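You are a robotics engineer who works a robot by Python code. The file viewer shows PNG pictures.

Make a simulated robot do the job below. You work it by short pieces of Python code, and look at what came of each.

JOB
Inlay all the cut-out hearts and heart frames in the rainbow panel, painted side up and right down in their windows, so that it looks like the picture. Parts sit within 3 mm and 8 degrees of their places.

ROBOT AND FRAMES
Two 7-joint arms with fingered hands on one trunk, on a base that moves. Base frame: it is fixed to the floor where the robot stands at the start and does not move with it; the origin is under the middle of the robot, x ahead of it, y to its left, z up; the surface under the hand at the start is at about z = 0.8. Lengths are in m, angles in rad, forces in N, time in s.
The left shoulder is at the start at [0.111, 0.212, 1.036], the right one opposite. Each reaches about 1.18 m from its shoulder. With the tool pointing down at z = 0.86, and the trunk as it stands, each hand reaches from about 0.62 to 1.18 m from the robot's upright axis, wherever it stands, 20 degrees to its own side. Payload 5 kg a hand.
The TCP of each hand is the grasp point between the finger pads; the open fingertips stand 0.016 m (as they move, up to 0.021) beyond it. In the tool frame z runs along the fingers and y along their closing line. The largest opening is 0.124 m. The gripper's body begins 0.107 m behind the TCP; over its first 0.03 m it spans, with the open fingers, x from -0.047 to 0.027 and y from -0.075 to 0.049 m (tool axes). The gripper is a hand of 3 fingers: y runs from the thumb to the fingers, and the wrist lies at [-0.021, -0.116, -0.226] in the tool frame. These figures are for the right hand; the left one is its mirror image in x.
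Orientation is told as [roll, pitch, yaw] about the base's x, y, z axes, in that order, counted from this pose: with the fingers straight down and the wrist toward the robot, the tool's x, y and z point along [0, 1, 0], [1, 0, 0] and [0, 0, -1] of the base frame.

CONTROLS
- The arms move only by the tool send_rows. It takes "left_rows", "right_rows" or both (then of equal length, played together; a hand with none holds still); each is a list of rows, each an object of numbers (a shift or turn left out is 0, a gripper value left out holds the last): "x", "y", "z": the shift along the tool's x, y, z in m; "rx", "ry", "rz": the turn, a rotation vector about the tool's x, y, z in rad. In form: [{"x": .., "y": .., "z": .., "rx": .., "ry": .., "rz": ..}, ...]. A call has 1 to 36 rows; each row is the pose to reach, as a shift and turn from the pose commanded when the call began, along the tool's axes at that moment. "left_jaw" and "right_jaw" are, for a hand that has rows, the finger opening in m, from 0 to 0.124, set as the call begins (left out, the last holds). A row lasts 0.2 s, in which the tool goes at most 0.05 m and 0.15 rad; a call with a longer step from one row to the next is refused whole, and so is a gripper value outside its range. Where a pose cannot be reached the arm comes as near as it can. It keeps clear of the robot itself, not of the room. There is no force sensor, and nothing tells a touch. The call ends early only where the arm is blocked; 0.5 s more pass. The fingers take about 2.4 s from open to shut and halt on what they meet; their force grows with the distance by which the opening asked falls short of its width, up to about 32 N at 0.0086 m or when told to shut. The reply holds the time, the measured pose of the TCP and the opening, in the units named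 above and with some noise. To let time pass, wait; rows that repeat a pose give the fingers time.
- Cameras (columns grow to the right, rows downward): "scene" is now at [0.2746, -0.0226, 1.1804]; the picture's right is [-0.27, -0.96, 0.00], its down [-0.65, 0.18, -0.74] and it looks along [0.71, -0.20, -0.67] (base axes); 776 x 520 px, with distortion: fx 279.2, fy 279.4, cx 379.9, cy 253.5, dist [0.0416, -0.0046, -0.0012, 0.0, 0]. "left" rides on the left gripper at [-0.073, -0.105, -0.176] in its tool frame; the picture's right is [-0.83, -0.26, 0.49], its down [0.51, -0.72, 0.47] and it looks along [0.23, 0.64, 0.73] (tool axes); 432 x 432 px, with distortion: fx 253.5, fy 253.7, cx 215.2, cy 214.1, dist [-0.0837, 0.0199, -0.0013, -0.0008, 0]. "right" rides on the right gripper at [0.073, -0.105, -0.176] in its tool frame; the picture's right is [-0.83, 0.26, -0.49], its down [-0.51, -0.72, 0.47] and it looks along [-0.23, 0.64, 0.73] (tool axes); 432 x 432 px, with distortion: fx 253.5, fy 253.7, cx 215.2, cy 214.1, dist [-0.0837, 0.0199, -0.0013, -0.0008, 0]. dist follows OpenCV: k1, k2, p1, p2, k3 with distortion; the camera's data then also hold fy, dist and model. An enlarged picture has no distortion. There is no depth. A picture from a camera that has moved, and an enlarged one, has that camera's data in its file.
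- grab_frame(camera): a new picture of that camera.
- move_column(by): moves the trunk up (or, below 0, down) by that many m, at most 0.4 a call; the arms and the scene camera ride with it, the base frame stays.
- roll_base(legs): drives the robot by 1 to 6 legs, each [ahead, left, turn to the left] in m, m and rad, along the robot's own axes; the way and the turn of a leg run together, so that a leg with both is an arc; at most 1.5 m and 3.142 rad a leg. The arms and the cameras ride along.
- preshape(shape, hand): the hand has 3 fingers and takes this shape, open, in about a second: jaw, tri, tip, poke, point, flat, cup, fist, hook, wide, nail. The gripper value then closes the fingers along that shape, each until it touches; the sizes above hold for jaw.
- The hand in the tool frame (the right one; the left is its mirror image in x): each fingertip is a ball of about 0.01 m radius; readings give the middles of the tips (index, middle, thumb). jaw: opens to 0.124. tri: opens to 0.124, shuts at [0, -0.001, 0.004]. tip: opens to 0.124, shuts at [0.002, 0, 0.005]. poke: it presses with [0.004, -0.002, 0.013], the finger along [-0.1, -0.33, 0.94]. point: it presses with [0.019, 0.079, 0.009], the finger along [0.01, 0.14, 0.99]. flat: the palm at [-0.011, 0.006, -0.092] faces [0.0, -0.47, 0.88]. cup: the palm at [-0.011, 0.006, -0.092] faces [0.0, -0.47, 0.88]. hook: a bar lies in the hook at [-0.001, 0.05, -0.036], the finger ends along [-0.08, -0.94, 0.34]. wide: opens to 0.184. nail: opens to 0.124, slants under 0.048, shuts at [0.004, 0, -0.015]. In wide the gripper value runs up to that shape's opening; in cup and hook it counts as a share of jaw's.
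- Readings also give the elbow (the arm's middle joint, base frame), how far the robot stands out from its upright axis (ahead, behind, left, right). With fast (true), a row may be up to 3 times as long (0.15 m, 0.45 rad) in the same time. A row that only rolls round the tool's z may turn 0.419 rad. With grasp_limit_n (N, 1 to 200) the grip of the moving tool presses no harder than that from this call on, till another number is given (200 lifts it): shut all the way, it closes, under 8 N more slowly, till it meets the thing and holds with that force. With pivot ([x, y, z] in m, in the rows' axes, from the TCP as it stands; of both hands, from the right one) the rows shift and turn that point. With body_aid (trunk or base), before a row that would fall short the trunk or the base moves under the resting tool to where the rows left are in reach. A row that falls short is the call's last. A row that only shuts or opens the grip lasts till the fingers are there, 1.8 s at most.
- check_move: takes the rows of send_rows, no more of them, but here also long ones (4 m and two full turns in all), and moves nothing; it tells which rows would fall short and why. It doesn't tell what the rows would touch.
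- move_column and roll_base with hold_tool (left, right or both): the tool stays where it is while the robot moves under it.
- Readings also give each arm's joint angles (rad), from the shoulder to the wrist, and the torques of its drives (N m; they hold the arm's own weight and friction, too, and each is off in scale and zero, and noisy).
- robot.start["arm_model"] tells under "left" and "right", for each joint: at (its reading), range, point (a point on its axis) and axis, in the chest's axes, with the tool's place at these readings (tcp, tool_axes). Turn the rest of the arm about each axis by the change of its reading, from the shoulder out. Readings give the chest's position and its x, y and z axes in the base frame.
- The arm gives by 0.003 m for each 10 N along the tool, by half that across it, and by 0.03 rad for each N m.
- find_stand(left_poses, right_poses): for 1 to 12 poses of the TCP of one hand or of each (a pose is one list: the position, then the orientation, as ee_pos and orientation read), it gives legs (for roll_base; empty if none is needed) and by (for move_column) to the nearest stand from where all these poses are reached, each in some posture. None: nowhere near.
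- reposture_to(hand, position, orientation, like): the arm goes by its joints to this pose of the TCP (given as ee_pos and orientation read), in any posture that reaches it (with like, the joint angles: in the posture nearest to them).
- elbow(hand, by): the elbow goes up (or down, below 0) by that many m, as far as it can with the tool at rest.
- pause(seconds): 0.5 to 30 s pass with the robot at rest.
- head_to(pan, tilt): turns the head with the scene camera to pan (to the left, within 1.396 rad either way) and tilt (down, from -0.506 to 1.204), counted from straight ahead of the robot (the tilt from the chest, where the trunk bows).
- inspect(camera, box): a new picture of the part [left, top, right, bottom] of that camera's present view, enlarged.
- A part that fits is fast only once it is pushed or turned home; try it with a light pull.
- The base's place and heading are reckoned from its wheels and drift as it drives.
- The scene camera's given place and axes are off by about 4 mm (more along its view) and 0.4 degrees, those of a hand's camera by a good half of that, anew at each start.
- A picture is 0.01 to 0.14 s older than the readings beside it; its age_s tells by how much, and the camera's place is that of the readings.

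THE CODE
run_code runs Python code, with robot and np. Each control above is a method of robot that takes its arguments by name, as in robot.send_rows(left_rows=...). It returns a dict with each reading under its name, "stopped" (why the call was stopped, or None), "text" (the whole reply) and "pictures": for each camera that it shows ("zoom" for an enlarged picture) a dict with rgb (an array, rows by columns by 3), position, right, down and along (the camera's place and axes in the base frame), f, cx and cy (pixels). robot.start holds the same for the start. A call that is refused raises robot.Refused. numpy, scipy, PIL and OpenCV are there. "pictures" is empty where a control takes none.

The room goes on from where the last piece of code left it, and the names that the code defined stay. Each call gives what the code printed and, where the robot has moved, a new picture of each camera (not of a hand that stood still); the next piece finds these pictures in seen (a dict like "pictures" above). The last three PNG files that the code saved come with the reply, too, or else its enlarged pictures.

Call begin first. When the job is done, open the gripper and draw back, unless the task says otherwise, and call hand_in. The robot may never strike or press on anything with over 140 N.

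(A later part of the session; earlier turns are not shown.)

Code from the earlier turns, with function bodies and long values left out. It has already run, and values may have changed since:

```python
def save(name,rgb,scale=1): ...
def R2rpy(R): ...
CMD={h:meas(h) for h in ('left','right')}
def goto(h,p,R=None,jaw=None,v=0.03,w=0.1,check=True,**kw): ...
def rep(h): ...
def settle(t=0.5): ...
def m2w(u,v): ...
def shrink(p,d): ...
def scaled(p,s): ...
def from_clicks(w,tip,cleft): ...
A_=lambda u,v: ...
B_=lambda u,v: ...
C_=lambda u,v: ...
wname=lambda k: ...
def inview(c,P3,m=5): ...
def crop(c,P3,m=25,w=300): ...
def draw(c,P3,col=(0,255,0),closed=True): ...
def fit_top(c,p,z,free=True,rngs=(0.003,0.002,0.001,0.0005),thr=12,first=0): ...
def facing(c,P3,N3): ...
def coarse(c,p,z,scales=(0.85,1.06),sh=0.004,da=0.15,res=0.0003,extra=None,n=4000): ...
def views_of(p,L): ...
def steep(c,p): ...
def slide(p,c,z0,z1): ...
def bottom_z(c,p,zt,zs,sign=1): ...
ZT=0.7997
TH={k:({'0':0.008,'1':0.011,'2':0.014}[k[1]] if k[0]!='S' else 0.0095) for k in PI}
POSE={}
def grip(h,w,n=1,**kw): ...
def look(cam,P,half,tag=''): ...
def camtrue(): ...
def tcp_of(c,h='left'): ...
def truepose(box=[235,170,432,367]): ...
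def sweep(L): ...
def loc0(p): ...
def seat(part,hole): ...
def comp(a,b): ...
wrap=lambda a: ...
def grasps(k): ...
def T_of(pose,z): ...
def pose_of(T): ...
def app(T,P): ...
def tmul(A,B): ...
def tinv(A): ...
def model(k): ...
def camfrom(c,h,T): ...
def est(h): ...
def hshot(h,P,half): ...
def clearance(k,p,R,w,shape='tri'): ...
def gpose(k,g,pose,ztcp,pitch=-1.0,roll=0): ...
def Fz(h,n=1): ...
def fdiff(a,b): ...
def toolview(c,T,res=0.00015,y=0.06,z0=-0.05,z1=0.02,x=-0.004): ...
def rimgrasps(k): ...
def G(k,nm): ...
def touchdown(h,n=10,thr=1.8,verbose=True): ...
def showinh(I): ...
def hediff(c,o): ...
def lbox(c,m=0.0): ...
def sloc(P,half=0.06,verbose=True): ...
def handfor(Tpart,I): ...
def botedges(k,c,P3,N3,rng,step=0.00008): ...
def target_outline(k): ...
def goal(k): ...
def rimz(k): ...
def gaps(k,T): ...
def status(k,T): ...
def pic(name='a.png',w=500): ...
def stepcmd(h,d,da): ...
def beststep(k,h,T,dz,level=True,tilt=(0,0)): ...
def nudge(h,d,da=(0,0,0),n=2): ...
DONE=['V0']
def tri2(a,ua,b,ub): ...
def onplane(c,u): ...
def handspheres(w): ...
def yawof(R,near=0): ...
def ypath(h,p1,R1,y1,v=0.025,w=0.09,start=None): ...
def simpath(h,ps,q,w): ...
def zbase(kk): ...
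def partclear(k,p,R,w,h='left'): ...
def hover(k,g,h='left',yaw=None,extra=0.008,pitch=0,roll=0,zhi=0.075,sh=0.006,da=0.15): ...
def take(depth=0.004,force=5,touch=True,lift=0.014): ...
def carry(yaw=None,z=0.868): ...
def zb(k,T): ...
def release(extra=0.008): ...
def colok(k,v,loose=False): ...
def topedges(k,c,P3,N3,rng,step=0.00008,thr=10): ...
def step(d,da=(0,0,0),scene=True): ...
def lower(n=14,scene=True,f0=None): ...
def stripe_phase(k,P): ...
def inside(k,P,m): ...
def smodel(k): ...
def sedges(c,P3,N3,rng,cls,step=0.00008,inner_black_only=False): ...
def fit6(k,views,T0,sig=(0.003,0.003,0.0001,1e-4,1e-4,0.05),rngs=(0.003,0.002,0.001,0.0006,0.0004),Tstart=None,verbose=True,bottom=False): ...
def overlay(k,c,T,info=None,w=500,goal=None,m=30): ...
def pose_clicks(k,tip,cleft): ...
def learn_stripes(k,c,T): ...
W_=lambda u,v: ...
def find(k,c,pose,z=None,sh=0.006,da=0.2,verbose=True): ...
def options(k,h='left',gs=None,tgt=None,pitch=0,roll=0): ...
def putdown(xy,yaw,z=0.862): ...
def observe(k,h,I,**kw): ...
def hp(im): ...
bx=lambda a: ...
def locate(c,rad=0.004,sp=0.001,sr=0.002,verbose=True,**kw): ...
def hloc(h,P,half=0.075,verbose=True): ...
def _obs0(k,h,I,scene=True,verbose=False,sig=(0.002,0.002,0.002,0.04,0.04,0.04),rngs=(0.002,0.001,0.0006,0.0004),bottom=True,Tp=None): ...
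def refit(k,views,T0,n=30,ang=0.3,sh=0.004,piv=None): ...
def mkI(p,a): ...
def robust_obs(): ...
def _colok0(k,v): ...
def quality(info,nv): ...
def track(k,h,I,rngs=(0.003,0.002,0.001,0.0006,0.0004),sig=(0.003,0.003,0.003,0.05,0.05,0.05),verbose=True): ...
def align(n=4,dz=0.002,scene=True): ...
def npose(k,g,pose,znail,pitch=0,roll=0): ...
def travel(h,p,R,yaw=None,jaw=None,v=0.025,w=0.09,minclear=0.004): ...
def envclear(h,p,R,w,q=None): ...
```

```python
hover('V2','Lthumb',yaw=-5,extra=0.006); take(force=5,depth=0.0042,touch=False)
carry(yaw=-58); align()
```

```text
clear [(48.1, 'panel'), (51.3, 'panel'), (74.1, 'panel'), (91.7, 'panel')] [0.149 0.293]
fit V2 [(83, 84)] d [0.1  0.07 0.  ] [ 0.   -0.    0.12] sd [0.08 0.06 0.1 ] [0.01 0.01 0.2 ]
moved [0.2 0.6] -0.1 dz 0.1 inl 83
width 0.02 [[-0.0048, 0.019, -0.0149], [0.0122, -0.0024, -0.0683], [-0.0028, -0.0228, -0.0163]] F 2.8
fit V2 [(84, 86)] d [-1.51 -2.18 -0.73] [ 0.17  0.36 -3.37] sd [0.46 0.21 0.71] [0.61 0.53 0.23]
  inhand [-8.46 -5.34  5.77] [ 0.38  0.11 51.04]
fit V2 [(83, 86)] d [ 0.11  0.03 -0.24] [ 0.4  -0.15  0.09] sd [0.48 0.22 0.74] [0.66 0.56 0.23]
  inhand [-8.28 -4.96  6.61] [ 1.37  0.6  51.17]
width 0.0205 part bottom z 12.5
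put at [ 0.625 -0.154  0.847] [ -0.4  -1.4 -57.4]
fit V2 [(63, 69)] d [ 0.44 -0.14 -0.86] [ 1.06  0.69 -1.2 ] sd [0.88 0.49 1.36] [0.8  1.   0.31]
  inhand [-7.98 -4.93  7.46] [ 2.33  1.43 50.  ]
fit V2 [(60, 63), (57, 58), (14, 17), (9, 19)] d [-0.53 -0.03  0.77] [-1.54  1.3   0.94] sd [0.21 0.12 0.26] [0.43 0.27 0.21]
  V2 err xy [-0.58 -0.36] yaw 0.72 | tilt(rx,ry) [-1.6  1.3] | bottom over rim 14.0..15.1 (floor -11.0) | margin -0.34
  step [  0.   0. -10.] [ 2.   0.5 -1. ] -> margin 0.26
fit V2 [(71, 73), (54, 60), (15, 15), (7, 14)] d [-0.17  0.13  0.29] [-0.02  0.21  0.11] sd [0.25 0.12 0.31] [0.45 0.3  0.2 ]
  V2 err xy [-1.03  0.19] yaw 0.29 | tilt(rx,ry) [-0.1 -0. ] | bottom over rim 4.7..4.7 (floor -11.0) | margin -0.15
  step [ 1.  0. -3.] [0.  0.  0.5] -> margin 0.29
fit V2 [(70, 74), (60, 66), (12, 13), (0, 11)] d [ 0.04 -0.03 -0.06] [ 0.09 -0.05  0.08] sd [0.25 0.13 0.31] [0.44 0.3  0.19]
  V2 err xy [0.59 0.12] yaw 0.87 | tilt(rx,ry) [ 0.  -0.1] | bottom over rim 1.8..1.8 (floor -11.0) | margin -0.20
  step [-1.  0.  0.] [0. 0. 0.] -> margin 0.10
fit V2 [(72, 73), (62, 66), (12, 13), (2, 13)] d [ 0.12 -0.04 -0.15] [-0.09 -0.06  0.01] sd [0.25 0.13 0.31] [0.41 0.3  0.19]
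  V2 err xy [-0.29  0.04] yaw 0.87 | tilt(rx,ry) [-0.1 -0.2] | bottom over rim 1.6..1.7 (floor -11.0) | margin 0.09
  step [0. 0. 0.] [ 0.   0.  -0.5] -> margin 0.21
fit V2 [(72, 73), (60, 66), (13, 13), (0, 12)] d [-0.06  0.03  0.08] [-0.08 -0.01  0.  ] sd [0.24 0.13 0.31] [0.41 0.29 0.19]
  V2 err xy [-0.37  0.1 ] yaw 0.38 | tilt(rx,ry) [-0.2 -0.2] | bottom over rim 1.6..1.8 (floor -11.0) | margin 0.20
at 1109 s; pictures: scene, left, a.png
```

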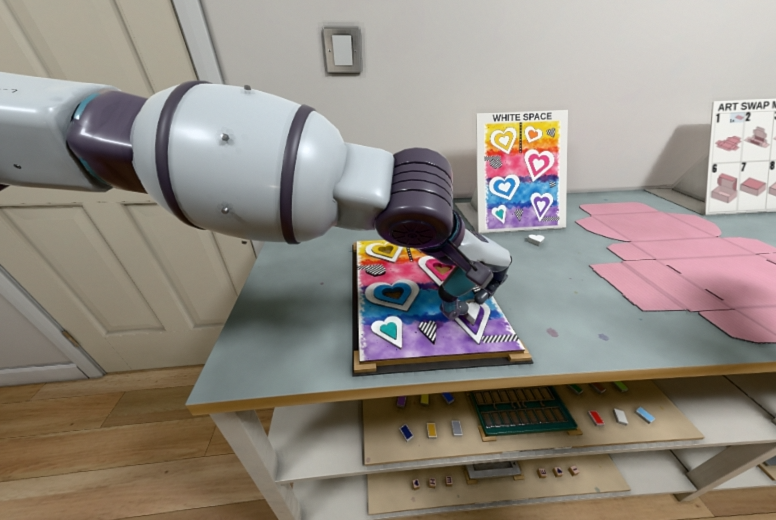

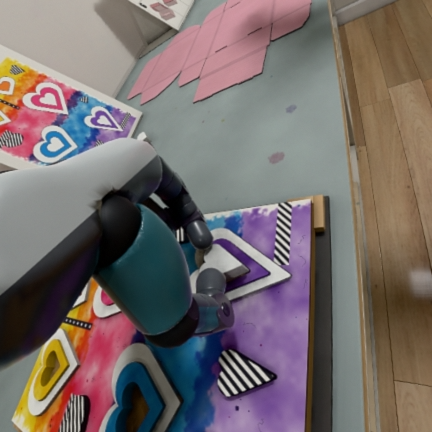

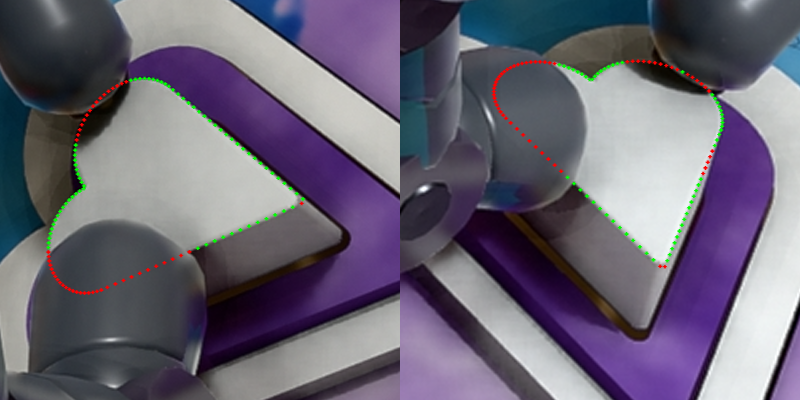

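```python
if lower(n=16): release()
```

```text
fit V2 [(72, 76), (62, 67)] d [-0.05  0.01  0.01] [ 0.43 -0.14  0.  ] sd [0.29 0.15 0.35] [0.46 0.29 0.19]
  V2 err xy [-0.27  0.25] yaw 0.37 | tilt(rx,ry) [ 0.3 -0.3] | bottom over rim 0.5..0.7 (floor -11.0) | margin 0.12
  F 1.1 lag 0.0 [ 0.  0. -1.] 0.0 [ 0.   0.2 -0.6]
fit V2 [(75, 78), (65, 70)] d [-0.04  0.03  0.08] [ 0.09  0.05 -0.02] sd [0.29 0.15 0.35] [0.45 0.28 0.18]
  V2 err xy [-0.29  0.28] yaw 0.35 | tilt(rx,ry) [ 0.4 -0.3] | bottom over rim -0.6..-0.3 (floor -11.0) | margin 0.09
  F 0.2 lag 0.1 [ 0.  0. -1.] 0.0 [ 0.   0.2 -0.7]
fit V2 [(73, 75), (68, 70)] d [-0.64  0.67 -0.07] [-3.35 -0.7  -1.  ] sd [0.28 0.14 0.34] [0.48 0.27 0.17]
  V2 err xy [-0.71 -0.  ] yaw -0.83 | tilt(rx,ry) [-3. -1.] | bottom over rim -2.2..-0.6 (floor -11.0) | margin -0.08
  F 0.7 lag 0.8 [ 0.  0. -1.] 0.0 [ 0.   0.2 -0.7]
  caught, side step [1. 0. 0.]
fit V2 [(72, 74), (66, 67)] d [-0.03  0.06 -0.07] [-0.47 -0.15 -0.19] sd [0.28 0.14 0.34] [0.5  0.27 0.17]
  V2 err xy [ 0.18 -0.06] yaw -0.84 | tilt(rx,ry) [-3.5 -1.1] | bottom over rim -2.3..-0.4 (floor -11.0) | margin 0.18
  F 0.6 lag 0.0 [1. 0. 0.] 0.0 [ 0.   0.2 -0.6]
fit V2 [(73, 75), (69, 70)] d [ 0.01 -0.   -0.02] [ 0.06 -0.07  0.03] sd [0.27 0.14 0.33] [0.46 0.26 0.17]
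  V2 err xy [ 0.14 -0.04] yaw -0.76 | tilt(rx,ry) [-3.4 -1.1] | bottom over rim -3.4..-1.5 (floor -11.0) | margin 0.23
  F -0.6 lag 0.0 [ 0.  0. -1.] 0.0 [-0.   0.1 -0.7]
fit V2 [(72, 75), (65, 69)] d [-0.06  0.02  0.06] [-0.05 -0.07  0.03] sd [0.28 0.14 0.34] [0.5  0.27 0.17]
  V2 err xy [ 0.16 -0.08] yaw -0.70 | tilt(rx,ry) [-3.4 -1.2] | bottom over rim -5.7..-3.8 (floor -11.0) | margin 0.21
  F 0.3 lag 0.1 [-0.  0. -3.] 0.0 [ 0.1  0.1 -0.1]
fit V2 [(73, 75), (66, 69)] d [ 0.52 -0.39 -0.4 ] [1.74 1.01 0.7 ] sd [0.29 0.15 0.35] [0.49 0.26 0.17]
  V2 err xy [ 0.13 -0.03] yaw 0.01 | tilt(rx,ry) [-1.7 -0.2] | bottom over rim -9.2..-8.3 (floor -11.0) | margin 0.37
  F -0.5 lag 0.0 [-0.  0. -3.] 0.0 [-0.1  0.  -0.6]
fit V2 [(75, 76), (67, 71)] d [ 0.1  -0.05 -0.12] [ 0.03 -0.04 -0.  ] sd [0.29 0.15 0.36] [0.48 0.27 0.17]
  V2 err xy [ 0.19 -0.11] yaw -0.01 | tilt(rx,ry) [-1.7 -0.3] | bottom over rim -10.4..-9.5 (floor -11.0) | margin 0.28
  F -0.1 lag 0.0 [-0.  0. -1.] 0.0 [-0.2  0.  -0.6]
SEATED
fit V2 [(87, 87), (109, 112)] d [-0.42  0.38  0.16] [-0.24  0.04  0.38] sd [0.15 0.08 0.2 ] [0.29 0.27 0.15]
  V2 err xy [-0.21  0.19] yaw 0.38 | tilt(rx,ry) [-0.2  0. ] | bottom over rim -10.9..-10.8 (floor -11.0) | margin 0.20
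DONE V2 17
at 1118 s; pictures: scene, left, a.png
```

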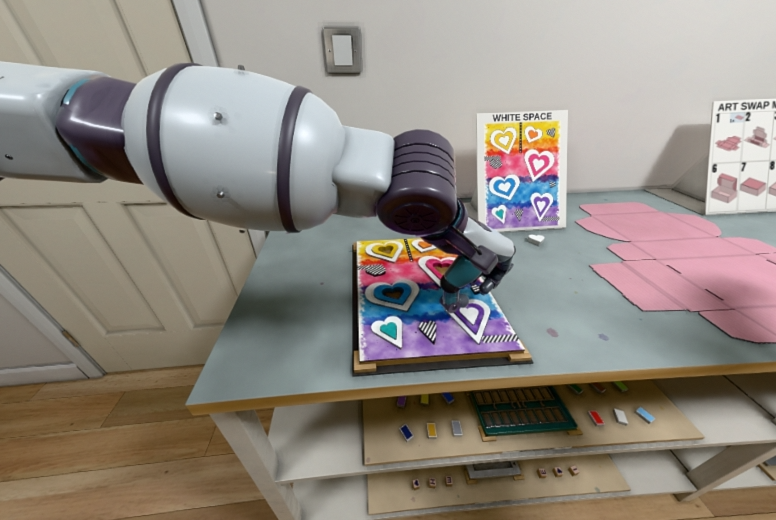

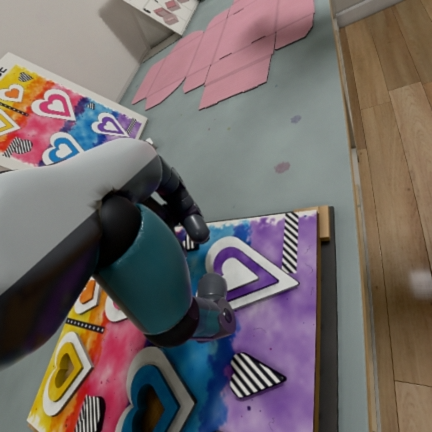

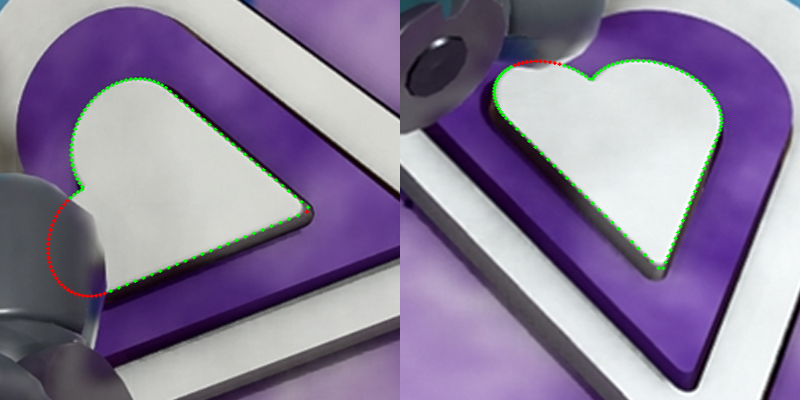

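```python
h='left'
print(DONE)
print(CMD[h][0], rep(h))
```

```text
['V0', 'P0', 'O0', 'T0', 'Y0', 'B0', 'S3', 'S2', 'S4', 'B1', 'V1', 'T1', 'P1', 'Y1', 'S1', 'O1', 'V2']
left p [ 0.6253 -0.1551  0.8534] rpy [  1.8  -2.5 -57. ] err mm [-0.9 -1.4  0.5] deg [-0.12 -0.29  0.15] w 0.0314 q [2.52, 0.464, -1.756, 2.087, 1.246, -0.881, 0.805] chest [0.0957, -0.0003, 1.043]
[ 0.62615136 -0.15371424  0.85285813] None
at 1118 s; pictures: none, as the robot has not moved
```

```python
hover('P2','Rthumb',yaw=-30,extra=0.006)
```

```text
clear [(38.3, 'panel'), (15.9, 'panel'), (65.8, 'B2'), (61.2, 'B2')] [0.117 0.108]
fit P2 [(95, 97)] d [ 0.14 -0.01 -0.01] [0.  0.  0.2] sd [0.08 0.05 0.1 ] [0.01 0.01 0.29]
moved [ 0.5 -1.1] -0.3 dz -0.1 inl 95
at 1125 s; pictures: scene, left, a.png
```

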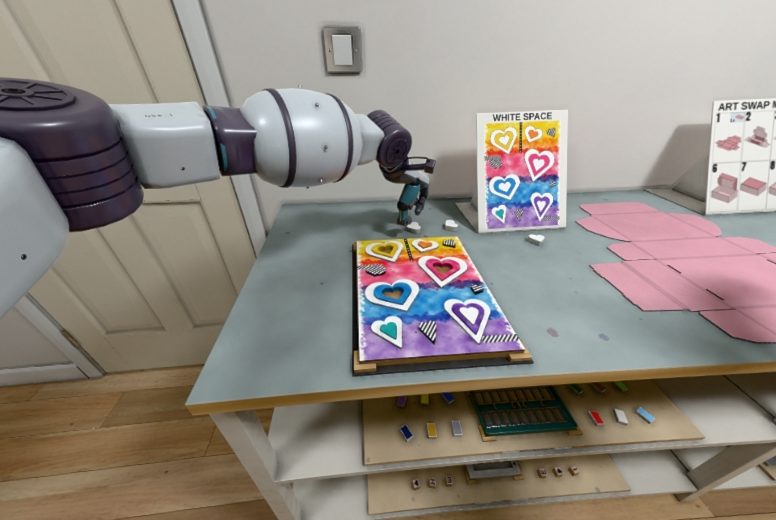

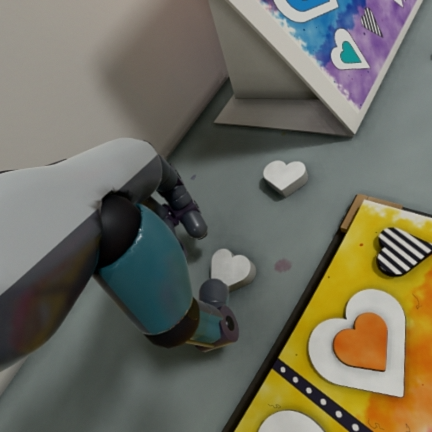

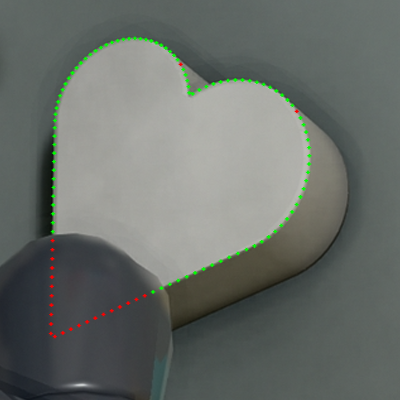

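```python
take(force=5,depth=0.0042,touch=False)
```

```text
width 0.027 [[-0.0049, 0.0231, -0.0141], [0.012, -0.0042, -0.0673], [-0.003, -0.0256, -0.0152]] F 2.0
fit P2 [(87, 90)] d [-1.06 -0.63 -1.  ] [ 0.45  0.9  -2.47] sd [0.56 0.06 0.75] [0.45 0.49 0.28]
  inhand [-8.06 -5.06  6.18] [ -0.84   0.55 -55.  ]
fit P2 [(85, 91)] d [-0.07 -0.2  -0.27] [ 0.1  -1.21  1.6 ] sd [0.54 0.06 0.73] [0.48 0.52 0.28]
  inhand [-7.78 -4.32  7.42] [-1.000e-02  2.300e+00 -5.386e+01]
width 0.0269 part bottom z 11.7
at 1135 s; pictures: scene, left, a.png
```

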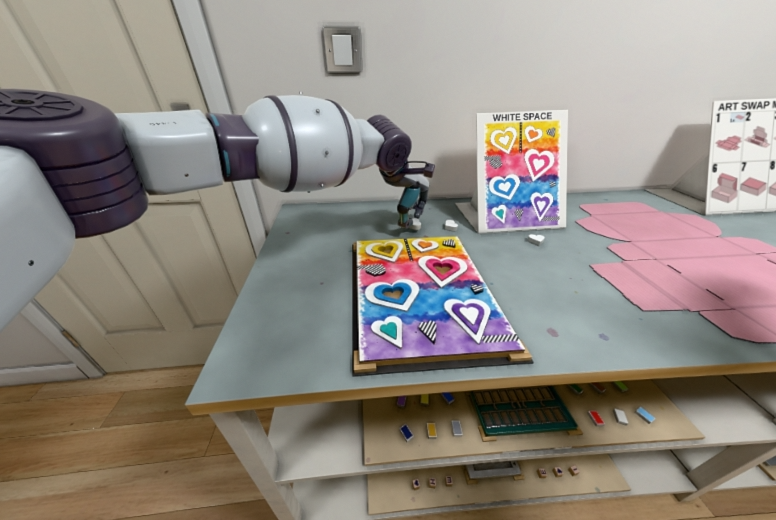

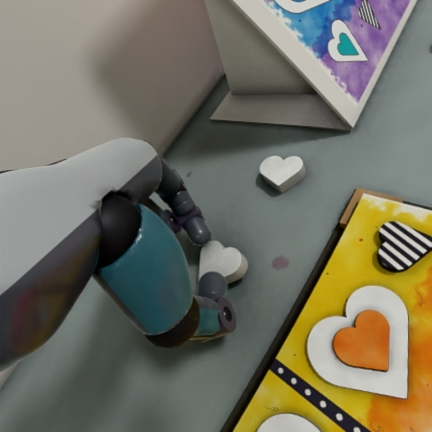

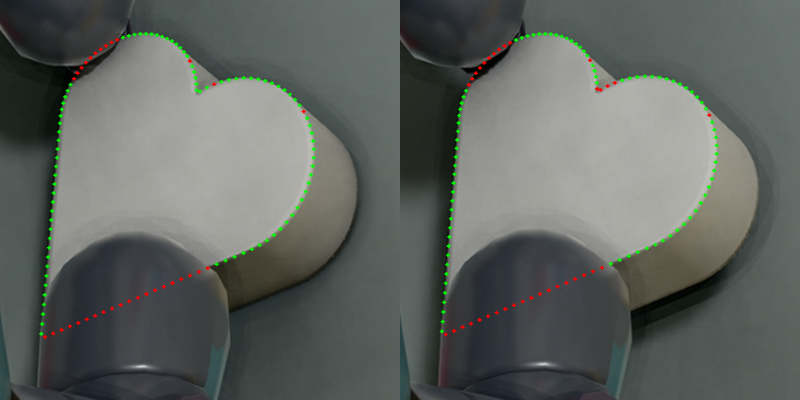

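```python
carry(yaw=43); align()
```

```text
put at [ 0.744 -0.126  0.848] [-1.9 -1.4 44.8]
fit P2 [(73, 78)] d [-0.86 -0.69  0.39] [ 1.46 -0.12 -1.8 ] sd [0.29 0.73 1.05] [0.8  0.5  0.32]
  inhand [-7.46 -5.14  6.99] [  1.37   2.44 -55.66]
  (poor fit 0.77)
  (poor fit 0.64)
  (poor fit 0.65)
fit P2 [(53, 66), (20, 26), (15, 19), (0, 0)] d [0.09 0.14 0.79] [1.46 3.88 0.18] sd [0.08 0.11 0.15] [0.46 0.52 0.35]
  P2 err xy [-0.74  0.84] yaw 0.21 | tilt(rx,ry) [1.3 3.8] | bottom over rim 13.6..16.6 (floor -11.0) | margin -0.65
  step [  0.  -1. -11.] [-3.5 -1.5  0. ] -> margin -0.06
fit P2 [(78, 81), (27, 28), (26, 26), (0, 0)] d [ 0.16  0.23 -1.29] [-1.09 -3.71  0.04] sd [0.06 0.09 0.13] [0.31 0.43 0.28]
  P2 err xy [ 1.11 -0.23] yaw 0.22 | tilt(rx,ry) [-1.3 -3.2] | bottom over rim 1.2..3.8 (floor -11.0) | margin -0.67
  step [-1.  0.  0.] [ 3.   1.5 -0.5] -> margin 0.12
  (poor fit 0.75)
  (poor fit 0.79)
  (poor fit 0.80)
fit P2 [(78, 80), (24, 30), (27, 27), (0, 0)] d [ 0.01  0.05 -0.08] [-0.07 -0.21 -0.1 ] sd [0.06 0.09 0.12] [0.3  0.41 0.27]
  P2 err xy [-0.61 -0.64] yaw -0.35 | tilt(rx,ry) [-0.6 -0.6] | bottom over rim 1.9..2.5 (floor -11.0) | margin -0.44
  step [1. 1. 0.] [1. 0. 0.] -> margin -0.02
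fit P2 [(74, 75), (51, 59), (14, 25), (0, 0)] d [ 0.03  0.13 -0.3 ] [-0.53 -1.01 -0.15] sd [0.05 0.05 0.07] [0.3  0.24 0.23]
  P2 err xy [1.08 0.84] yaw -0.47 | tilt(rx,ry) [-0.1 -0.6] | bottom over rim 1.4..1.8 (floor -11.0) | margin -0.88
  step [-1. -1.  0.] [0.  0.  0.5] -> margin 0.24
  (poor fit 0.78)
  (poor fit 0.79)
fit P2 [(77, 79), (46, 57), (20, 25), (0, 0)] d [-0.03  0.05 -0.  ] [ 0.18  0.04 -0.02] sd [0.06 0.06 0.08] [0.33 0.24 0.22]
  P2 err xy [ 0.08 -0.06] yaw -0.01 | tilt(rx,ry) [ 0.1 -0.6] | bottom over rim 1.5..1.9 (floor -11.0) | margin 0.34
at 1150 s; pictures: scene, left, a.png
```

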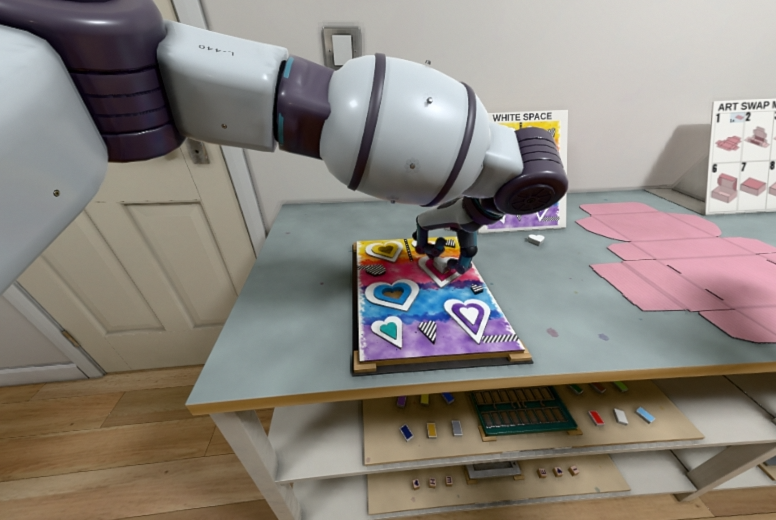

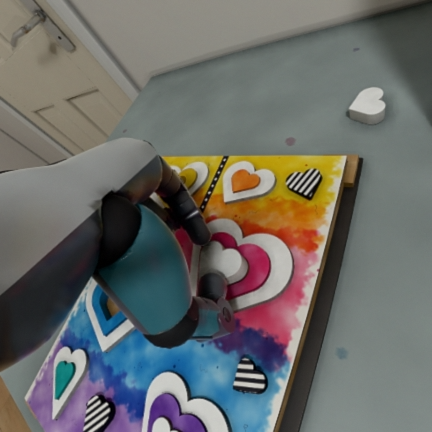

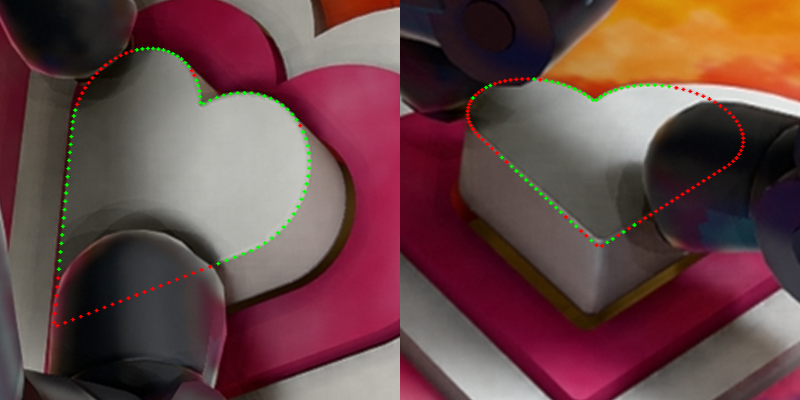

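```python
if lower(n=16): release()
```

```text
fit P2 [(71, 78), (42, 51)] d [ 0.53 -0.21  0.05] [0.43 0.46 1.27] sd [0.06 0.06 0.08] [0.34 0.25 0.23]
  P2 err xy [ 0.49 -0.11] yaw 1.24 | tilt(rx,ry) [ 0.5 -0.1] | bottom over rim 1.5..1.9 (floor -11.0) | margin -0.21
  F -0.5 lag 0.0 [ 0.  0. -1.] 0.0 [ 0.5 -0.4  0.1]
  (poor fit 0.75)
  (poor fit 0.79)
  (poor fit 0.78)
fit P2 [(73, 80), (42, 53)] d [ 0.02  0.03 -0.  ] [0.18 0.06 0.08] sd [0.06 0.07 0.09] [0.36 0.26 0.23]
  P2 err xy [0.56 0.17] yaw -0.10 | tilt(rx,ry) [ 0.7 -0. ] | bottom over rim 0.3..0.8 (floor -11.0) | margin -0.09
  F -0.3 lag 0.0 [ 0.  0. -1.] -1.5 [ 0.8 -0.2 -0.1]
fit P2 [(78, 80), (35, 39)] d [ 0.11  0.2  -0.34] [0.56 1.1  0.17] sd [0.06 0.07 0.1 ] [0.34 0.29 0.24]
  P2 err xy [-0.76  0.22] yaw 0.05 | tilt(rx,ry) [1.3 1.1] | bottom over rim -1.6..-0.4 (floor -11.0) | margin -0.07
  F -0.6 lag 0.0 [-1.  0. -1.] 0.0 [ 0.7 -0.4 -0.3]
fit P2 [(79, 82), (38, 40)] d [-0.01 -0.01  0.03] [-0.06  0.17 -0.04] sd [0.07 0.07 0.1 ] [0.34 0.3  0.24]
  P2 err xy [0.31 0.44] yaw -0.58 | tilt(rx,ry) [1.2 1.2] | bottom over rim -2.9..-1.6 (floor -11.0) | margin -0.03
  F -0.6 lag 0.1 [ 1.  0. -1.] -0.5 [ 0.8 -0.2 -0.6]
  parent [97, 59] [ 0.01 -0.76] 0.14
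fit P2 [(81, 81), (44, 47)] d [ 0.01 -0.01 -0.01] [ 0.1   0.14 -0.08] sd [0.06 0.06 0.09] [0.32 0.26 0.22]
  P2 err xy [0.21 0.26] yaw -0.78 | tilt(rx,ry) [1.3 1.4] | bottom over rim -5.6..-4.2 (floor -11.0) | margin 0.08
  F -1.2 lag 0.2 [-0. -0. -3.] 0.0 [ 0.8 -1.2 -0.2]
fit P2 [(78, 83), (51, 62)] d [ 0.03 -0.42  0.43] [-0.97 -0.45 -0.96] sd [0.06 0.05 0.08] [0.31 0.24 0.22]
  P2 err xy [0.13 0.31] yaw -1.46 | tilt(rx,ry) [0.4 0.9] | bottom over rim -8.0..-7.3 (floor -11.0) | margin -0.23
  F -0.5 lag 0.3 [-0. -0. -3.] 0.0 [ 0.7 -0.6 -0.4]
fit P2 [(83, 83), (66, 70)] d [-0.02 -0.07  0.14] [-0.02  0.12 -0.12] sd [0.06 0.05 0.06] [0.26 0.23 0.21]
  P2 err xy [0.2  0.35] yaw -1.38 | tilt(rx,ry) [0.3 1. ] | bottom over rim -10.4..-9.6 (floor -11.0) | margin -0.21
  F -0.1 lag 0.5 [-0. -0. -2.] 0.0 [ 0.8 -0.4 -0.9]
SEATED
fit P2 [(93, 95), (119, 120)] d [-0.26 -0.22 -0.21] [-0.08 -0.44 -0.56] sd [0.05 0.04 0.06] [0.18 0.17 0.2 ]
  P2 err xy [ 0.04 -0.  ] yaw -1.85 | tilt(rx,ry) [-0.1 -0.4] | bottom over rim -11.4..-11.1 (floor -11.0) | margin -0.11
DONE P2 18
at 1159 s; pictures: scene, left, a.png
```

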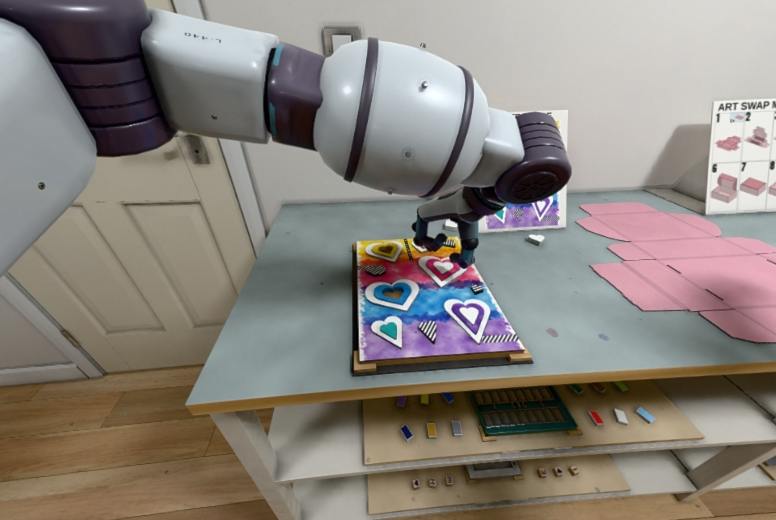

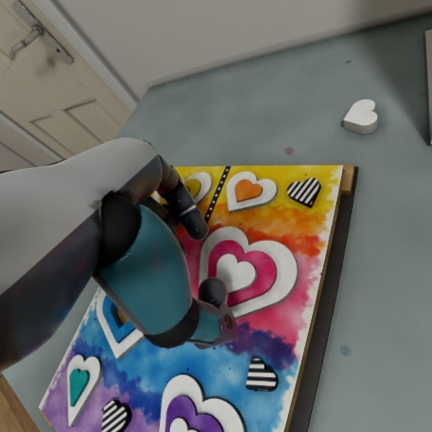

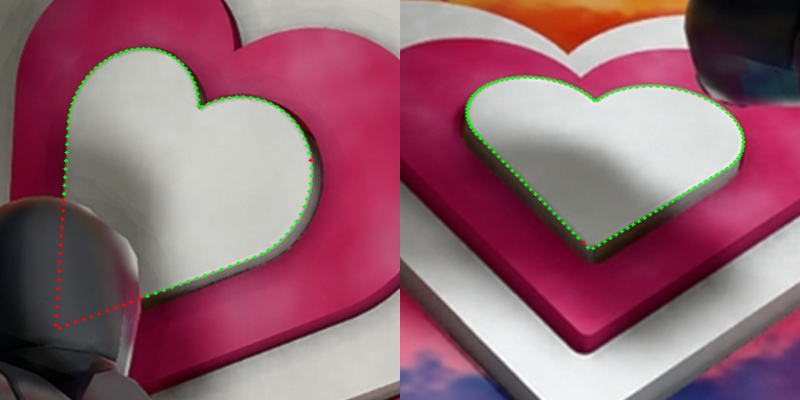

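```python
options('B2'); options('Y2')
```

```text
B2 Lthumb    w32.7 -101 -- wall  85 card -19 nb (55.3, 'panel') =>  -15 OK
B2 Lfing     w32.7   76 -- wall 136 card -11 nb (51.4, 'panel') => -198 OK/ 162 --
B2 Rthumb    w36.5  -21 OK wall 111 card  14 nb (14.0, 'panel') =>   64 OK
B2 Rfing     w36.5 -204 --/ 156 -- wall  20 card -69 nb (19.5, 'panel') => -119 OK
Y2 Lthumb    w31.4  -48 OK wall 216 card  14 nb (134.8, 'panel') =>  -24 OK
Y2 Lfing     w31.4 -231 --/ 129 -- wall 127 card  -3 nb (140.8, 'panel') => -207 OK/ 153 --
Y2 Rthumb    w32.2   47 -- wall 221 card   8 nb (130.6, 'B2') =>   71 OK
Y2 Rfing     w32.2 -136 -- wall 117 card   0 nb (127.1, 'B2') => -112 OK
at 1159 s; pictures: none, as the robot has not moved
```

```python
k='B2'; g=G(k,'Rthumb'); w=g['w']+0.005
p,R=npose(k,g,POSE[k],ZT+TH[k]-0.004,0,0); print(p,np.degrees(R2rpy(R)))
for dz in (0,0.02,0.04,0.06,0.075): print(dz, np.round(envclear(h,p+[0,0,dz],R,w),3))
goto(h,np.r_[CMD[h][0][:2],0.875],v=0.012)
travel(h,np.r_[p[0]-0.03,p[1]+0.045,0.872],R,-21,jaw=w); settle(); rep(h)
```

```text
[ 0.96579244 -0.1924915   0.805     ] [  0.           0.         -21.25159549]
0 [0.111 0.014]
0.02 [0.111 0.014]
0.04 [0.111 0.015]
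0.06 [0.111 0.015]
0.075 [0.111 0.015]
left p [ 0.9348 -0.1483  0.8718] rpy [ -0.2  -0.2 -21.1] err mm [-1.  -0.8 -0.2] deg [-0.28 -0.08  0.17] w 0.0407 q [2.459, 0.204, -1.77, 1.265, 1.358, -0.997, 0.817] chest [0.0951, -0.0001, 1.045]
at 1164 s; pictures: scene, left
```

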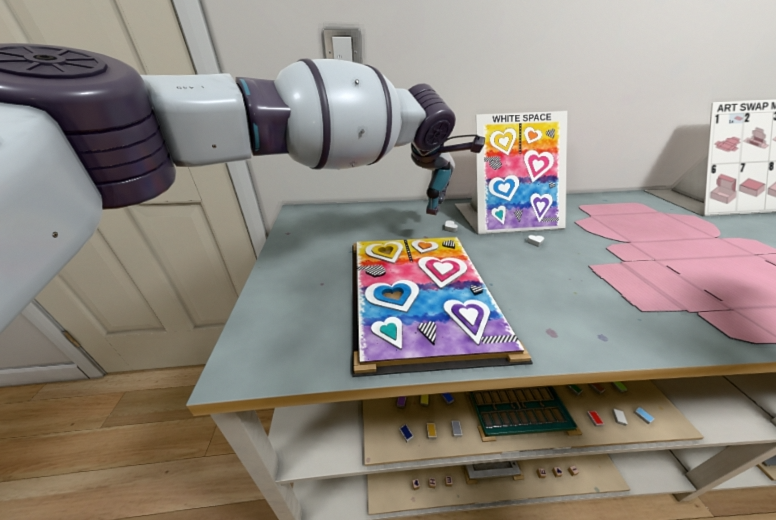

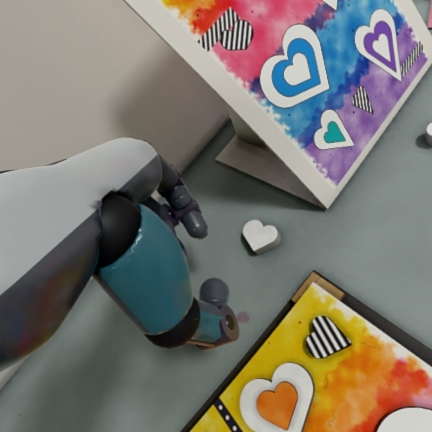

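```python
hover('B2','Rthumb',yaw=-21,extra=0.005,zhi=0.055)
z=robot.inspect(camera='scene',box=[400,90,560,250])['pictures']['zoom']; save('b.png',z['rgb'])
```

```text
clear [(39.9, 'panel'), (15.2, 'panel'), (96.3, 'panel'), (117.5, 'panel')] [0.111 0.014]
fit B2 [(83, 96)] d [ 0.25  0.04 -0.04] [-0.    0.   -0.28] sd [0.09 0.05 0.1 ] [0.01 0.01 0.31]
moved [1.  0.1] -0.1 dz -0.6 inl 90
at 1168 s; pictures: scene, left, a.png, b.png
```

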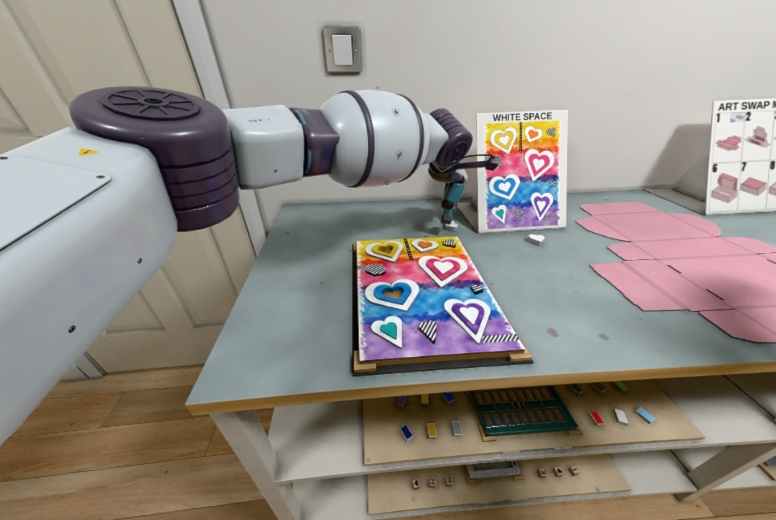

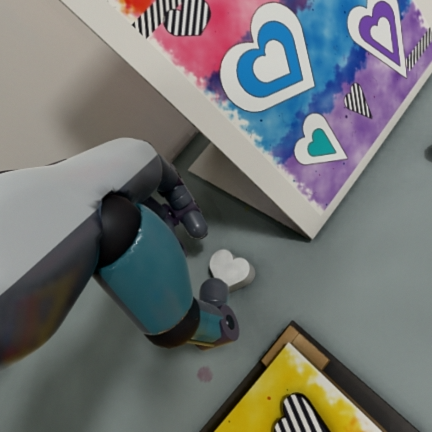

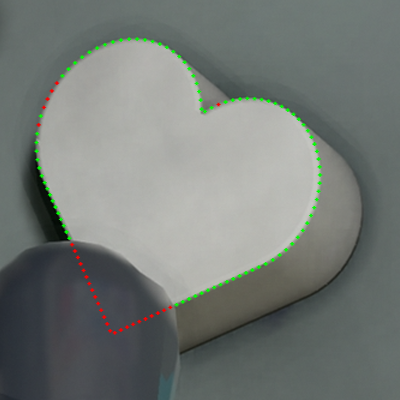

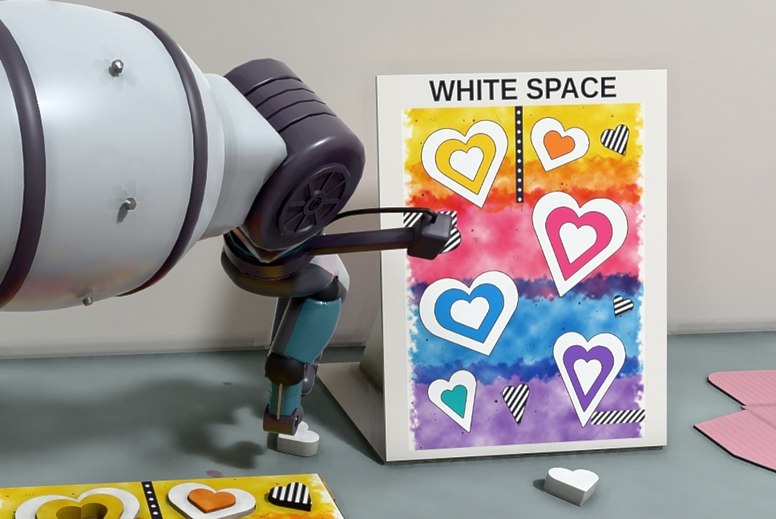

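```python
take(force=5,depth=0.0042,touch=False)
```

```text
width 0.027 [[-0.0053, 0.0225, -0.0142], [0.0117, -0.004, -0.0682], [-0.0031, -0.0257, -0.0155]] F 2.8
fit B2 [(85, 87)] d [-0.95 -0.54 -0.89] [ 0.6   0.31 -2.87] sd [0.44 0.07 0.6 ] [0.57 0.46 0.31]
  inhand [-9.25 -4.06  6.58] [ -0.13   0.67 -53.23]
fit B2 [(81, 87)] d [-0.03 -0.   -0.07] [ 0.23 -0.12  0.04] sd [0.44 0.07 0.59] [0.61 0.43 0.32]
  inhand [-8.79 -3.62  7.45] [ -0.87   2.4  -52.85]
width 0.0269 part bottom z 11.7
at 1177 s; pictures: scene, left, a.png
```

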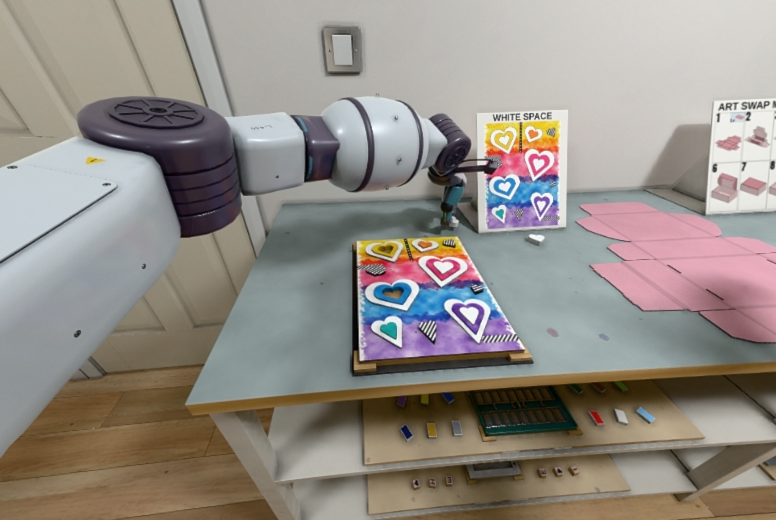

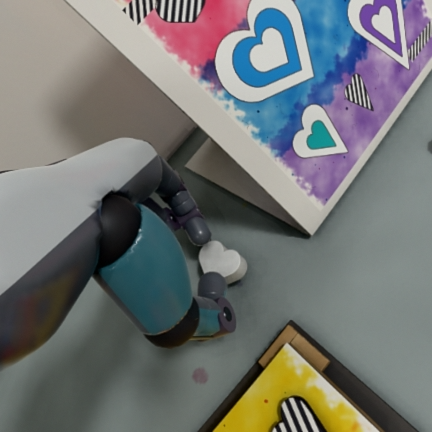

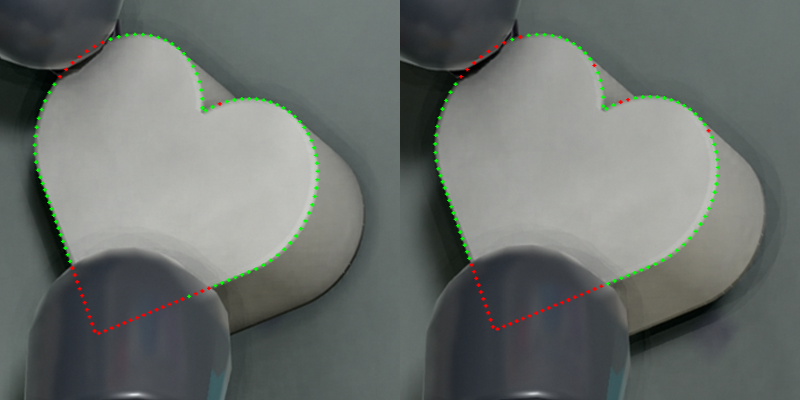

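```python
goto(h,CMD[h][0]+[-0.005,0.02,0.025],v=0.008)
goto(h,np.r_[CMD[h][0][:2]+[-0.04,0.04],0.868],v=0.012)
carry(yaw=63); align()
```

```text
put at [ 0.665 -0.021  0.848] [-1.4 -2.1 65.8]
fit B2 [(57, 58)] d [ 0.01 -0.77  0.33] [ 0.72 -1.28  0.15] sd [0.07 0.71 0.88] [0.88 0.75 0.46]
  retrack 57 -> 57
  inhand [-9.33 -4.02  7.11] [ -0.45   0.99 -52.68]
  (poor fit 0.73)
  (poor fit 0.76)
  (poor fit 0.77)
fit B2 [(42, 48), (37, 48), (19, 33), (30, 37)] d [ 0.    0.26 -0.39] [ 0.25 -1.34 -0.01] sd [0.07 0.06 0.08] [0.36 0.28 0.37]
  B2 err xy [0.19 0.1 ] yaw 0.38 | tilt(rx,ry) [ 0.  -1.5] | bottom over rim 12.9..13.8 (floor -11.0) | margin 0.20
  step [  0.   0. -11.] [ 1.5  0.5 -0.5] -> margin 0.37
fit B2 [(71, 73), (40, 42), (31, 32), (3, 13)] d [-0.01  0.44 -0.4 ] [0.28 1.88 0.08] sd [0.05 0.08 0.1 ] [0.32 0.37 0.27]
  B2 err xy [-0.39  0.69] yaw 0.01 | tilt(rx,ry) [0.3 1.8] | bottom over rim 1.0..2.1 (floor -11.0) | margin -0.32
  step [ 0. -1.  0.] [-2.  -0.5  0.5] -> margin 0.14
fit B2 [(71, 74), (33, 39), (32, 32), (7, 20)] d [-0.01 -0.06  0.04] [-0.   -0.22  0.05] sd [0.05 0.09 0.11] [0.29 0.41 0.27]
  B2 err xy [-0.39  0.19] yaw 0.15 | tilt(rx,ry) [ 0.3 -0.2] | bottom over rim 2.0..2.3 (floor -11.0) | margin 0.02
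  step [0. 0. 0.] [0. 0. 0.] -> margin 0.02
at 1192 s; pictures: scene, left, a.png
```

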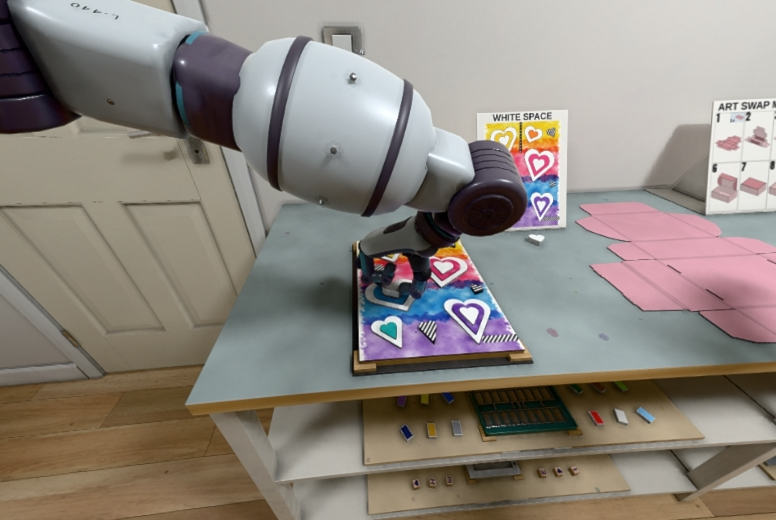

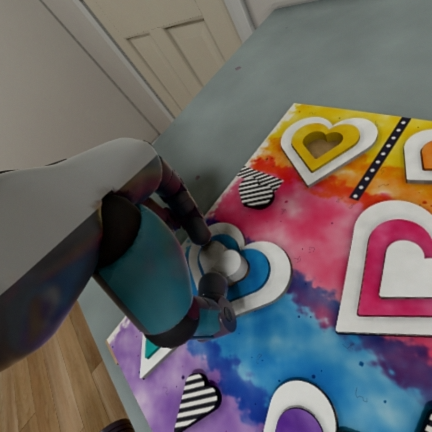

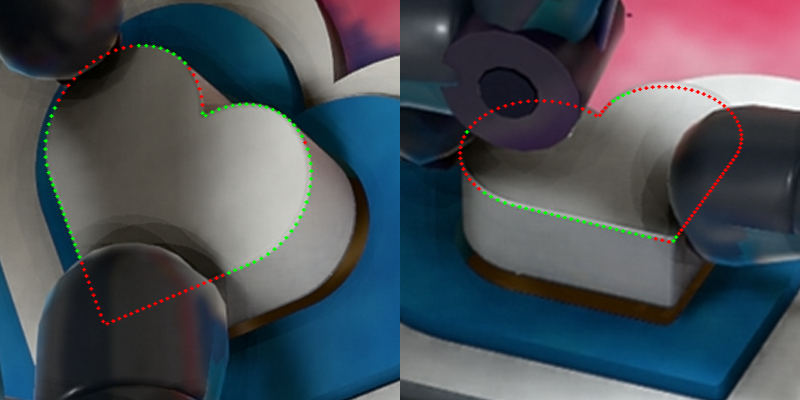

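```python
if lower(n=16): release()
```

```text
fit B2 [(72, 74), (35, 39)] d [ 0.01  0.   -0.01] [-0.09  0.22  0.07] sd [0.05 0.11 0.11] [0.33 0.45 0.29]
  B2 err xy [-0.54  0.23] yaw 0.20 | tilt(rx,ry) [0.2 0. ] | bottom over rim 0.9..1.1 (floor -11.0) | margin -0.14
  F -0.2 lag 0.0 [ 0.  0. -1.] 0.0 [ 0.4 -0.  -0.7]
fit B2 [(73, 75), (37, 38)] d [ 0.    0.02 -0.02] [-0.07  0.21 -0.11] sd [0.05 0.1  0.1 ] [0.32 0.42 0.28]
  B2 err xy [0.44 0.12] yaw -0.63 | tilt(rx,ry) [0.2 0.2] | bottom over rim 0.2..0.4 (floor -11.0) | margin -0.05
  F 0.1 lag 0.0 [ 1.  0. -1.] -1.0 [ 0.5 -0.1 -0.4]
fit B2 [(71, 74), (32, 34)] d [0.   0.01 0.  ] [ 0.06 -0.08  0.06] sd [0.05 0.12 0.12] [0.33 0.51 0.3 ]
  B2 err xy [ 0.33 -0.81] yaw -0.53 | tilt(rx,ry) [0.2 0.2] | bottom over rim -1.1..-0.9 (floor -11.0) | margin -0.44
  F 0.4 lag 0.0 [ 0.  0. -1.] 0.0 [ 0.4 -1.1 -0.7]
fit B2 [(72, 76), (38, 40)] d [ 0.   -0.02  0.01] [ 0.03 -0.14  0.06] sd [0.05 0.1  0.1 ] [0.32 0.41 0.28]
  B2 err xy [0.16 0.61] yaw -1.01 | tilt(rx,ry) [0.3 0. ] | bottom over rim -1.1..-0.9 (floor -11.0) | margin -0.20
  F 0.7 lag 0.0 [0. 1. 0.] -0.5 [ 0.3 -0.7 -0.7]
  parent [86, 66] [ 0.19 -0.32] 0.36
fit B2 [(71, 73), (38, 40)] d [-0.02  0.02  0.02] [-0.06  0.06 -0.12] sd [0.05 0.11 0.11] [0.33 0.44 0.28]
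  B2 err xy [1.08 0.04] yaw -0.46 | tilt(rx,ry) [0.2 0.1] | bottom over rim -1.0..-0.9 (floor -11.0) | margin -0.65
  F -0.3 lag 0.0 [ 0. -1.  0.] 1.0 [ 1.3 -0.7 -0.7]
fit B2 [(72, 75), (33, 36)] d [ 0.03  0.   -0.08] [0.01 0.12 0.06] sd [0.05 0.1  0.11] [0.31 0.48 0.29]
  B2 err xy [-0.41  0.01] yaw -0.52 | tilt(rx,ry) [0.2 0.2] | bottom over rim -1.2..-1.0 (floor -11.0) | margin -0.02
  F -0.2 lag 0.0 [-1.  0.  0.] 0.0 [ 0.9 -0.8 -0.8]
fit B2 [(72, 75), (33, 33)] d [-0.01  0.01  0.08] [-0.16 -0.16 -0.01] sd [0.05 0.11 0.12] [0.31 0.49 0.29]
  B2 err xy [-0.36  0.11] yaw -0.56 | tilt(rx,ry) [0. 0.] | bottom over rim -2.1..-2.0 (floor -11.0) | margin -0.01
  F 0.3 lag 0.0 [ 0.  0. -1.] 0.0 [ 0.9 -0.7 -0.8]
fit B2 [(74, 78), (37, 45)] d [-0.09 -0.37  0.41] [-0.41 -1.64  0.4 ] sd [0.05 0.09 0.08] [0.31 0.36 0.35]
  B2 err xy [-0.02 -0.17] yaw -0.11 | tilt(rx,ry) [-0.4 -1.6] | bottom over rim -5.3..-4.3 (floor -11.0) | margin 0.27
  F 0.7 lag 0.9 [ 0. -0. -3.] 0.0 [ 0.9 -0.7 -1. ]
fit B2 [(67, 76), (55, 58)] d [-0.03 -0.12  0.1 ] [-0.05 -0.31  0.16] sd [0.05 0.08 0.06] [0.31 0.27 0.36]
  B2 err xy [ 0.06 -0.32] yaw 0.02 | tilt(rx,ry) [-0.4 -1.9] | bottom over rim -7.7..-6.6 (floor -11.0) | margin 0.13
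  F 0.7 lag 1.1 [ 0.  0. -3.] 0.0 [ 0.9 -0.7 -0.5]
fit B2 [(70, 77), (57, 61)] d [ 0.01  0.04 -0.02] [-0.08  0.09 -0.04] sd [0.05 0.08 0.06] [0.31 0.27 0.35]
  B2 err xy [ 0.08 -0.29] yaw -0.05 | tilt(rx,ry) [-0.5 -1.8] | bottom over rim -10.3..-9.2 (floor -11.0) | margin 0.16
  F -0.9 lag 1.1 [-0.  0. -2.] 0.0 [ 1.  -0.7 -1.1]
SEATED
fit B2 [(103, 104), (111, 118)] d [-0.4   0.13 -0.33] [ 0.14 -0.77 -0.64] sd [0.04 0.04 0.06] [0.21 0.21 0.23]
  B2 err xy [-0.07 -0.13] yaw -0.70 | tilt(rx,ry) [ 0.1 -0.8] | bottom over rim -11.6..-11.1 (floor -11.0) | margin 0.21
DONE B2 19
at 1204 s; pictures: scene, left, a.png
```

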